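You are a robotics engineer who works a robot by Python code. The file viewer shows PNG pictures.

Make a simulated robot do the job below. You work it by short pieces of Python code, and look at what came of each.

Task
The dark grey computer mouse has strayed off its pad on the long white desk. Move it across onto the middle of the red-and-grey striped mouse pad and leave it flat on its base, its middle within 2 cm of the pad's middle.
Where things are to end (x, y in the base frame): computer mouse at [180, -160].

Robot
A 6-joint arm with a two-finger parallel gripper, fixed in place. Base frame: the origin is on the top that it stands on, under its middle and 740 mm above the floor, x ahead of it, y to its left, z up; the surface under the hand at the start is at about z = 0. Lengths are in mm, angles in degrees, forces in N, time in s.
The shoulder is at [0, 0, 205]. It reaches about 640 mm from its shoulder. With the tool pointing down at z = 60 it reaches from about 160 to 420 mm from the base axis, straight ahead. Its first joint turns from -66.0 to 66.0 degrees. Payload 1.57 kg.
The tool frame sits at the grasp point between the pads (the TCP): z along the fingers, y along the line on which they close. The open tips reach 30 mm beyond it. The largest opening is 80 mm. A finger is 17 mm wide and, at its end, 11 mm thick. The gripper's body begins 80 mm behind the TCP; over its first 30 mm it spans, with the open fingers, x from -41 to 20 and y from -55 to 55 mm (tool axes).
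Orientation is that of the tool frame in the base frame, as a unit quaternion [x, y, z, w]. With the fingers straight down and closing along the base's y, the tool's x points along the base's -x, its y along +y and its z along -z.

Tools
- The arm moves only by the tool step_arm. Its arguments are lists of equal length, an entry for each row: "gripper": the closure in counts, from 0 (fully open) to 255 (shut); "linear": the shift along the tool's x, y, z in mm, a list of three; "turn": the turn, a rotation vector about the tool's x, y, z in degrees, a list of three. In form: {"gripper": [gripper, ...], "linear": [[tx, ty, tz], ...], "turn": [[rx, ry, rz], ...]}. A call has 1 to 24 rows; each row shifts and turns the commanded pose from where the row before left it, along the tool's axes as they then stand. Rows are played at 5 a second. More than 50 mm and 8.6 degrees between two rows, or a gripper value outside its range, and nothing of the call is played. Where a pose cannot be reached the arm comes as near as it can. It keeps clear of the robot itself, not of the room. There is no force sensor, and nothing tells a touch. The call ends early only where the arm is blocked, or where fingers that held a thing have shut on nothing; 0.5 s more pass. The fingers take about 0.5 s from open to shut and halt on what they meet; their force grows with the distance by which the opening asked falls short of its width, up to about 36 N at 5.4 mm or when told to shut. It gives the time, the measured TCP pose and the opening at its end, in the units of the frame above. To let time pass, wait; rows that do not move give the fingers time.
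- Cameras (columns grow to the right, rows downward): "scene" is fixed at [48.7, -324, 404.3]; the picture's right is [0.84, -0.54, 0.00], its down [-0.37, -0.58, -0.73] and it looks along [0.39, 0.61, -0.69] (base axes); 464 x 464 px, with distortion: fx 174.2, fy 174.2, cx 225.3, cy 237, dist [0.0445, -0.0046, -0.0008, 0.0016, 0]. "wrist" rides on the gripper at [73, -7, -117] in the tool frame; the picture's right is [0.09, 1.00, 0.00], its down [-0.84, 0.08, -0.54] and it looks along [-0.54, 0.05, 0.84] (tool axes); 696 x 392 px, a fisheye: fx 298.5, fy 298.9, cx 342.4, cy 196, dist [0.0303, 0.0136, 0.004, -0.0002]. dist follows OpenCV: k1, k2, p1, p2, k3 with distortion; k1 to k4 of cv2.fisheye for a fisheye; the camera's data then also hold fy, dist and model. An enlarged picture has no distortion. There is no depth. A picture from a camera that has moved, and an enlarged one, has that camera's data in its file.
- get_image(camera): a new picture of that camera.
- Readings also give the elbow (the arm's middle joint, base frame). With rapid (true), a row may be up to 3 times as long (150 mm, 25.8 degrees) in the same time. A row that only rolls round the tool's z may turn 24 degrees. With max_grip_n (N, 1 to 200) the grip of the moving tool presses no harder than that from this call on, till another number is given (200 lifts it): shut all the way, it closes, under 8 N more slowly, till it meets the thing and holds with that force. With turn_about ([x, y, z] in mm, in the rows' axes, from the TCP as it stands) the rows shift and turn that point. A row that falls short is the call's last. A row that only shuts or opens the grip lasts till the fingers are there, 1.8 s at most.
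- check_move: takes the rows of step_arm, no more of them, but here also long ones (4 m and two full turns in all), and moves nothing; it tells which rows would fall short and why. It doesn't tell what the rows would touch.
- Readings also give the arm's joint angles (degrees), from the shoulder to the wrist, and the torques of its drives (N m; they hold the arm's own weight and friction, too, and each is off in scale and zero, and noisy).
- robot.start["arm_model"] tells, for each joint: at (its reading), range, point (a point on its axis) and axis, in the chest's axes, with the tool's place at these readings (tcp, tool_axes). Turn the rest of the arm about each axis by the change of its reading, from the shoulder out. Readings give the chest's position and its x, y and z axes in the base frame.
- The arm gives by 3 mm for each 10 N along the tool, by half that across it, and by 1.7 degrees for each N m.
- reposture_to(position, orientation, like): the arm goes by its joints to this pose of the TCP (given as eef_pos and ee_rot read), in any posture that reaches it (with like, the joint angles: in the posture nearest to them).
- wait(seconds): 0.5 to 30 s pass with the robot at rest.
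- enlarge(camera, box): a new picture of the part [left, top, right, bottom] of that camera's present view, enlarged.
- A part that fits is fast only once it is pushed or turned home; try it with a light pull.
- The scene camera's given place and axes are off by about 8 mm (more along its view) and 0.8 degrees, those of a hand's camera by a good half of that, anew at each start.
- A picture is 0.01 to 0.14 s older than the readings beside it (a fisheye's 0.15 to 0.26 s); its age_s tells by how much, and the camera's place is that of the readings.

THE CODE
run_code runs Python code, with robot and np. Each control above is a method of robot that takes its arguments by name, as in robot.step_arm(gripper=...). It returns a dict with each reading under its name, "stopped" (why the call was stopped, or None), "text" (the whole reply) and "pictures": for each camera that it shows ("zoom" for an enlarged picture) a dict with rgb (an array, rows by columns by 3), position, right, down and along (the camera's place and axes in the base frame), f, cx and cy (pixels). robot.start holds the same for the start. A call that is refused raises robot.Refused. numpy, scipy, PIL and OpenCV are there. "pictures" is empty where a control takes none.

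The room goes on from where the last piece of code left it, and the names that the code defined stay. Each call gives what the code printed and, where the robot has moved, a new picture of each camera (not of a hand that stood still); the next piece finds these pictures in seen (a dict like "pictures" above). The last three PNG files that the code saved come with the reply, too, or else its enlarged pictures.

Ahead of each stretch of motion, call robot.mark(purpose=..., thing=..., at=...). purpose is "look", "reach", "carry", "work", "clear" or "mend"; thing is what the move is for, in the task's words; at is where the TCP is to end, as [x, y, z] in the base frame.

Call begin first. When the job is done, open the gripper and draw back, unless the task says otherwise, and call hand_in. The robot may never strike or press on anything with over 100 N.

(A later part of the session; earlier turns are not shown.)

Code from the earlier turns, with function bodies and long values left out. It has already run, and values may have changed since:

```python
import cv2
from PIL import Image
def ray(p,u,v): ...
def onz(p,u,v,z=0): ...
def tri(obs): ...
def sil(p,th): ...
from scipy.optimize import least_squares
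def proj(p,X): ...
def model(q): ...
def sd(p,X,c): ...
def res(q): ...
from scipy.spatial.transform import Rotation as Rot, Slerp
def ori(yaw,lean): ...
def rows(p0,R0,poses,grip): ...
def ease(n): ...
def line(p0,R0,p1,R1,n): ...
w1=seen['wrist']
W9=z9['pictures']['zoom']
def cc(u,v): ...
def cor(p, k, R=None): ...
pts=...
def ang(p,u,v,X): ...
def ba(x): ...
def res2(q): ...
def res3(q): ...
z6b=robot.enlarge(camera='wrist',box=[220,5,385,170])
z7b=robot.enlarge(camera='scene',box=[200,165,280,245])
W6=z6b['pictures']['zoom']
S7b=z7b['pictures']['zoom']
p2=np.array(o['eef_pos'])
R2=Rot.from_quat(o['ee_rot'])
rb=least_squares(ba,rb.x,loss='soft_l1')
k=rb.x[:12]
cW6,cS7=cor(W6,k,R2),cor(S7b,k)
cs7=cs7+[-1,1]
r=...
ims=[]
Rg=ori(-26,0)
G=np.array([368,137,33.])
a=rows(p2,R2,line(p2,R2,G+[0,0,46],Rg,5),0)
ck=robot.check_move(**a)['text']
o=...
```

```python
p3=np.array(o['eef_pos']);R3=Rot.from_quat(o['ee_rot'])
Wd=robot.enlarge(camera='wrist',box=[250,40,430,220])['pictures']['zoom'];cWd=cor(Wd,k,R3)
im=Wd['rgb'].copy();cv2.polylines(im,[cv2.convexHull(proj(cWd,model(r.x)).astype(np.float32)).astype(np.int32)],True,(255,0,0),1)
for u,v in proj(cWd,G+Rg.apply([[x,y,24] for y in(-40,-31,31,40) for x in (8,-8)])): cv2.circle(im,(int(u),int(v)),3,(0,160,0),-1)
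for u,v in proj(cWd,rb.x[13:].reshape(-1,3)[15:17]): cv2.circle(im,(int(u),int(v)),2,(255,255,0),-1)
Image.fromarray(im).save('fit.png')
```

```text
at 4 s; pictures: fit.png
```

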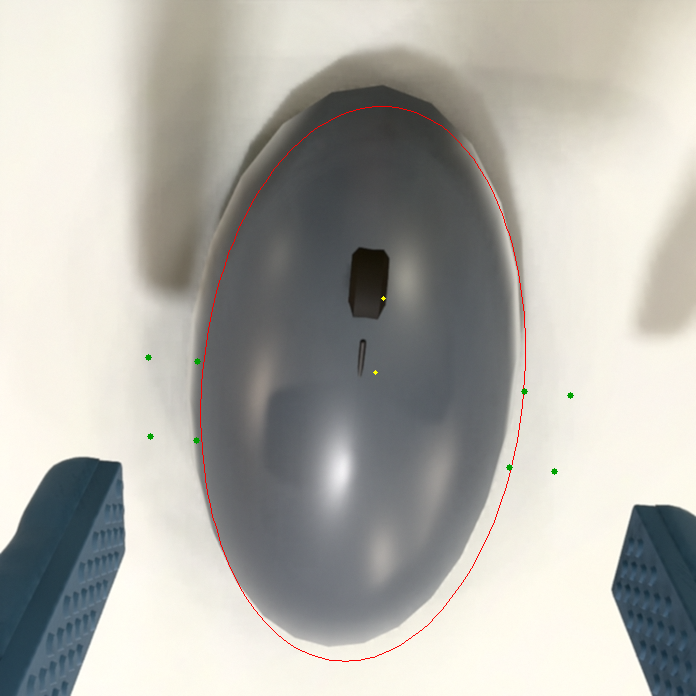

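```python
G=np.array([367,136.5,33.5])
a=rows(p3,R3,line(p3,R3,G,Rg,4),0)
robot.mark(purpose='reach',thing='computer mouse',at=G.tolist())
o=robot.step_arm(**a);print(o['text'])
wg=o['pictures'].get('wrist') or robot.get_image(camera='wrist')['pictures']['wrist']
g=cv2.cvtColor(wg['rgb'],cv2.COLOR_RGB2GRAY)[172,280:412];idx=np.where(g<140)[0]+280;print(idx.min(),idx.max())
if o['stopped'] is None and np.linalg.norm(np.array(o['eef_pos'])-G)<4 and abs((idx.min()+idx.max())/2-346)<9 and idx.max()-idx.min()>100:
    o=robot.step_arm(gripper=[255],linear=[[0,0,0]],turn=[[0,0,0]],max_grip_n=16);print(o['text'])
```

```text
time: 5.7
eef_pos: [368.6, 137.2, 34.0]
ee_rot: [0.225, 0.974, -0.002, -0.002]
opening: 80.0
joint angles: [-26.3, 58.1, 0.0, 55.5, 0.1, 66.6, 52.3]
joint torques: [0.53, -6.14, 0.1, -1.96, -0.33, -0.03, -0.04]
elbow: [182.2, 91.1, 303.7]
joints allow a turn about the tool's z of: [120.0, -220.0]
chest position: [0.2, 0.2, 205.1]
chest axes: [[1.0, 0.0, 0.0], [0.0, 1.0, 0.0], [0.0, 0.0, 1.0]]
294 404
time: 6.9
eef_pos: [368.6, 137.1, 33.8]
ee_rot: [0.225, 0.974, -0.002, -0.002]
opening: 62.7
joint angles: [-26.3, 58.2, 0.0, 55.5, 0.1, 66.6, 52.3]
joint torques: [0.18, -6.18, 0.06, -2.4, -0.35, 0.11, 0.01]
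elbow: [182.2, 91.1, 303.7]
joints allow a turn about the tool's z of: [120.0, -220.0]
chest position: [0.2, 0.2, 205.1]
chest axes: [[1.0, 0.0, 0.0], [0.0, 1.0, 0.0], [0.0, 0.0, 1.0]]
at 7 s; pictures: scene, wrist
```

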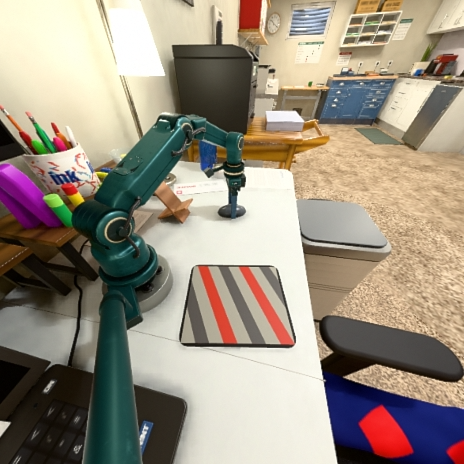

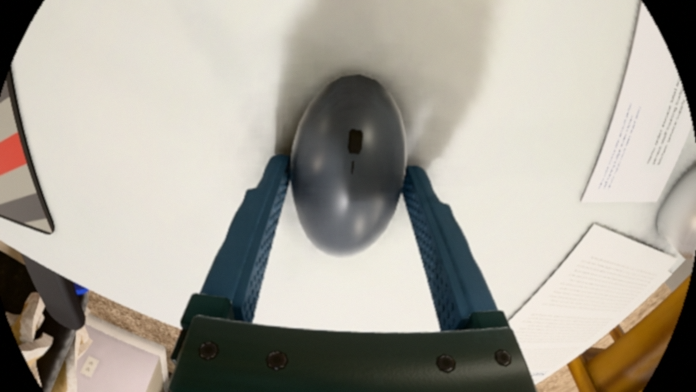

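```python
Wg=robot.enlarge(camera='wrist',box=[250,65,450,265])['pictures']['zoom']
p4=np.array(o['eef_pos']);R4=Rot.from_quat(o['ee_rot'])
Rp=ori(-32,0);T=np.array([181,-160.5,37.]);H=T+[0,0,14]
ctrl=np.array([p4,p4+[0,0,45],p4+[0,0,60],H+[0,0,45],H+[0,0,30],H])
from scipy.special import comb
def bez(c,t): n=len(c)-1;return sum(comb(n,i)*np.outer(t**i*(1-t)**(n-i),c[i]) for i in range(n+1))
tt=np.linspace(0,1,600);B=bez(ctrl,tt);L=np.r_[0,np.cumsum(np.linalg.norm(np.diff(B,axis=0),axis=1))]
n=16;t=np.arange(1,n+1)/n;e=.15*t+.85*(3*t**2-2*t**3)
Q=bez(ctrl,np.interp(e*L[-1],L,tt));sl=Slerp([0,1],Rot.concatenate([R4,Rp]))
a=rows(p4,R4,[(q,sl(min(x,1))) for q,x in zip(Q,e)],255);print(Q)
ck=robot.check_move(**a)['text'];print(ck)
if 'every row' in ck:
    robot.mark(purpose='carry',thing='computer mouse',at=T.tolist())
    o=robot.step_arm(**a);print(o['text'])
    Wh=robot.enlarge(camera='wrist',box=[250,65,450,265])['pictures']['zoom']
    Image.fromarray(np.hstack([Wg['rgb'],Wh['rgb']])).save('a.png')
    Sh=robot.enlarge(camera='scene',box=[190,245,290,345])['pictures']['zoom'];Image.fromarray(Sh['rgb']).save('b.png')
```

```text
[[ 368.5  137.    41.2]
 [ 366.6  133.9   54.8]
 [ 358.4  121.    67.4]
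 [ 345.8  100.9   75.2]
 [ 330.7   76.9   80.3]
 [ 313.8   50.2   83.6]
 [ 295.8   21.7   85.8]
 [ 277.3   -7.7   86.9]
 [ 258.8  -37.    87. ]
 [ 240.8  -65.6   86.2]
 [ 223.9  -92.4   84.4]
 [ 208.6 -116.7   81.4]
 [ 195.5 -137.5   76.8]
 [ 185.6 -153.3   69.6]
 [ 181.2 -160.1   58.4]
 [ 181.  -160.5   51. ]]
every row is in reach
time: 10.6
eef_pos: [180.2, -160.3, 52.7]
ee_rot: [0.274, 0.962, 0.001, 0.0]
opening: 62.6
joint angles: [32.3, 21.4, 0.0, 122.2, 0.2, 36.5, -0.7]
joint torques: [-0.01, -3.45, 0.04, -1.9, -0.27, -0.03, 0.04]
elbow: [87.2, -51.6, 410.8]
joints allow a turn about the tool's z of: [170.0, -170.0]
chest position: [0.2, 0.2, 205.1]
chest axes: [[1.0, 0.0, 0.0], [0.0, 1.0, 0.0], [0.0, 0.0, 1.0]]
at 11 s; pictures: scene, wrist, a.png, b.png
```

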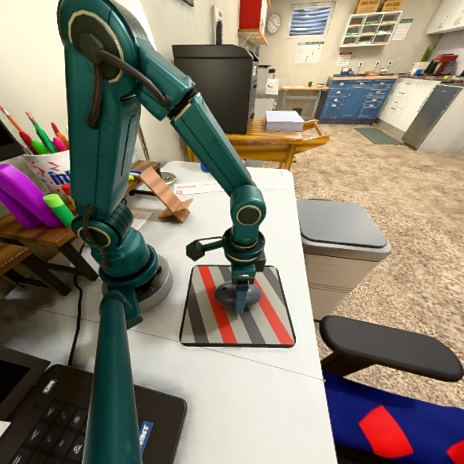

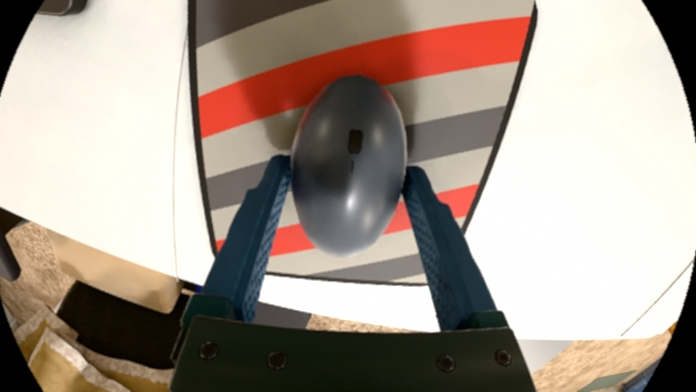

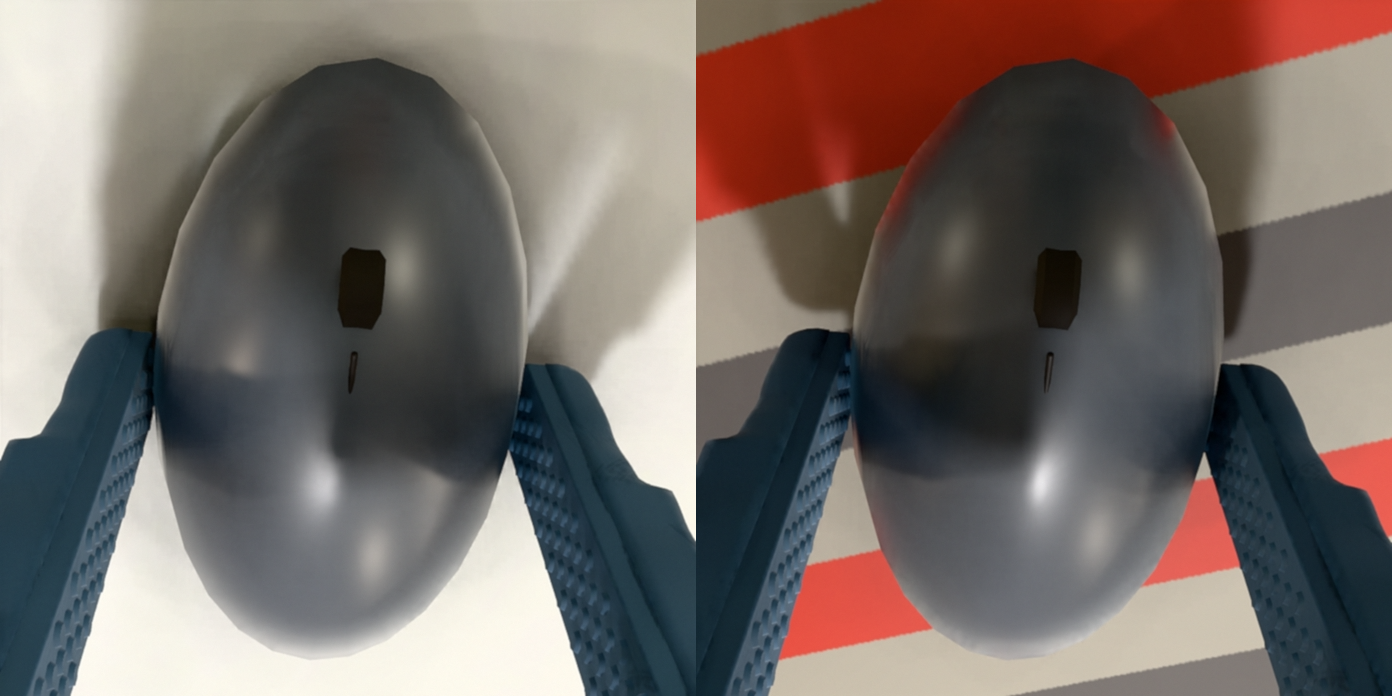

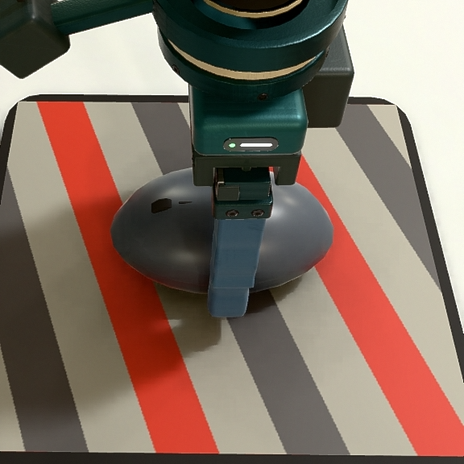

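```python
p5=np.array(o['eef_pos']);R5=Rot.from_quat(o['ee_rot'])
T=np.array([181,-160.5,36.4])
robot.mark(purpose='carry',thing='computer mouse',at=T.tolist())
o=robot.step_arm(**rows(p5,R5,line(p5,R5,T,R5,3),255));print(o['text'])
if o['stopped'] is None and o['eef_pos'][2]<38.5:
    p6=np.array(o['eef_pos']);R6=Rot.from_quat(o['ee_rot']);U=p6+[0,0,125]
    robot.mark(purpose='clear',thing='computer mouse',at=U.tolist())
    a=rows(p6,R6,line(p6,R6,U,R6,6),0)
    a={'gripper':[0]+a['gripper'],'linear':[[0,0,0]]+a['linear'],'turn':[[0,0,0]]*7}
    o=robot.step_arm(**a);print(o['text'])
    Sf=robot.enlarge(camera='scene',box=[165,235,310,380])['pictures']['zoom']
```

```text
time: 11.8
eef_pos: [182.0, -160.6, 37.3]
ee_rot: [0.274, 0.962, 0.001, -0.001]
opening: 62.6
joint angles: [32.0, 24.6, 0.0, 122.9, 0.0, 32.8, -0.1]
joint torques: [0.33, -3.43, 0.1, -1.27, -0.05, -0.23, -0.09]
elbow: [96.4, -60.1, 403.0]
joints allow a turn about the tool's z of: [170.0, -170.0]
chest position: [0.2, 0.2, 205.1]
chest axes: [[1.0, 0.0, 0.0], [0.0, 1.0, 0.0], [0.0, 0.0, 1.0]]
time: 14.0
eef_pos: [180.5, -160.4, 159.8]
ee_rot: [0.274, 0.962, 0.001, -0.001]
opening: 79.5
joint angles: [32.1, 7.2, 0.0, 105.5, 0.0, 67.5, -0.3]
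joint torques: [0.23, -3.56, 0.09, -2.51, -0.36, 0.14, -0.01]
elbow: [44.3, -26.1, 428.4]
joints allow a turn about the tool's z of: [170.0, -170.0]
chest position: [0.2, 0.2, 205.1]
chest axes: [[1.0, 0.0, 0.0], [0.0, 1.0, 0.0], [0.0, 0.0, 1.0]]
at 14 s; pictures: scene, wrist, 043_zoom.png
```

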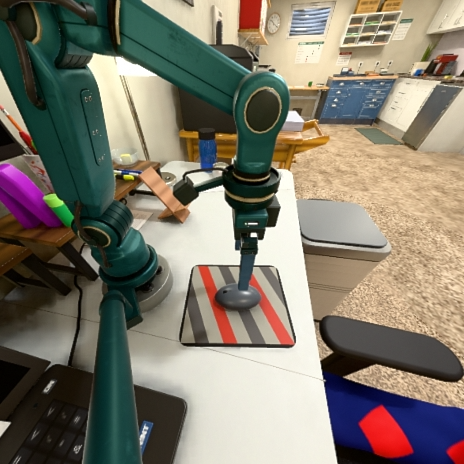

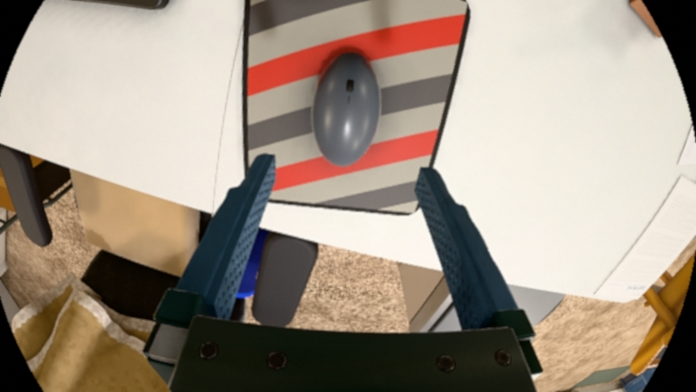

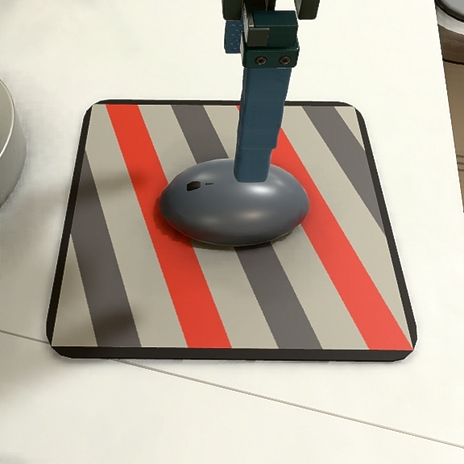

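```python
o=robot.wait(seconds=1.0)
Sf2=robot.enlarge(camera='scene',box=[165,235,310,380])['pictures']['zoom'];c=cor(Sf2,k)
print('change',np.abs(Sf2['rgb'][150:255,150:320].astype(float)-Sf['rgb'][150:255,150:320]).mean())
print('mouse',(onz(c,159,208,12)+onz(c,309,208,12))/2,'pad',np.mean([onz(c,*q,3) for q in [(92,104),(355,106),(414,351),(51,346)]],0))
```

```text
change 0.8850793650793651
mouse [ 180.2 -166.7   12. ] pad [ 179.3 -159.9    3. ]
at 15 s; pictures: scene, wrist, 046_zoom.png
```

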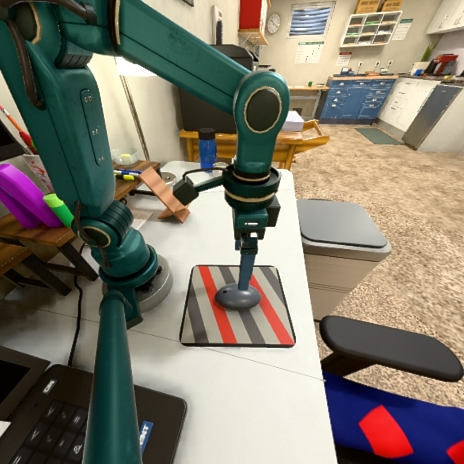

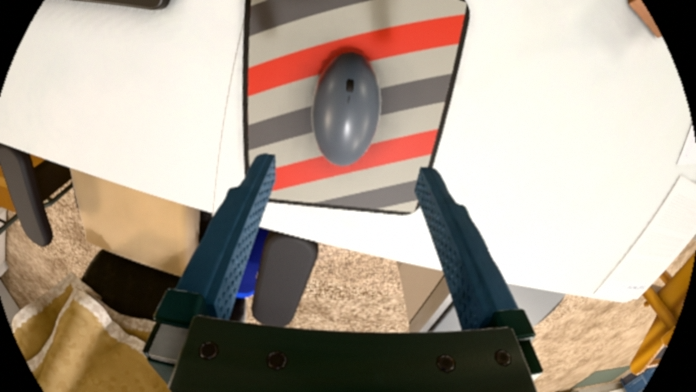

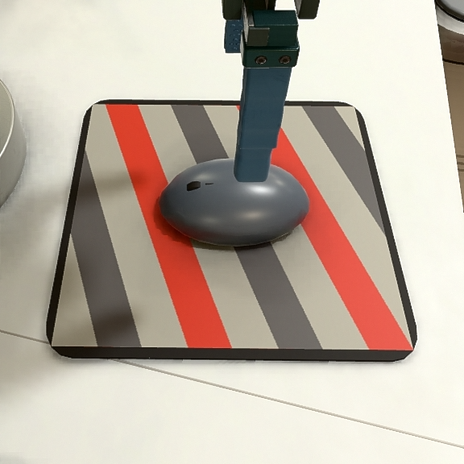

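Request:
hand_in()

```text
Handed in.
```

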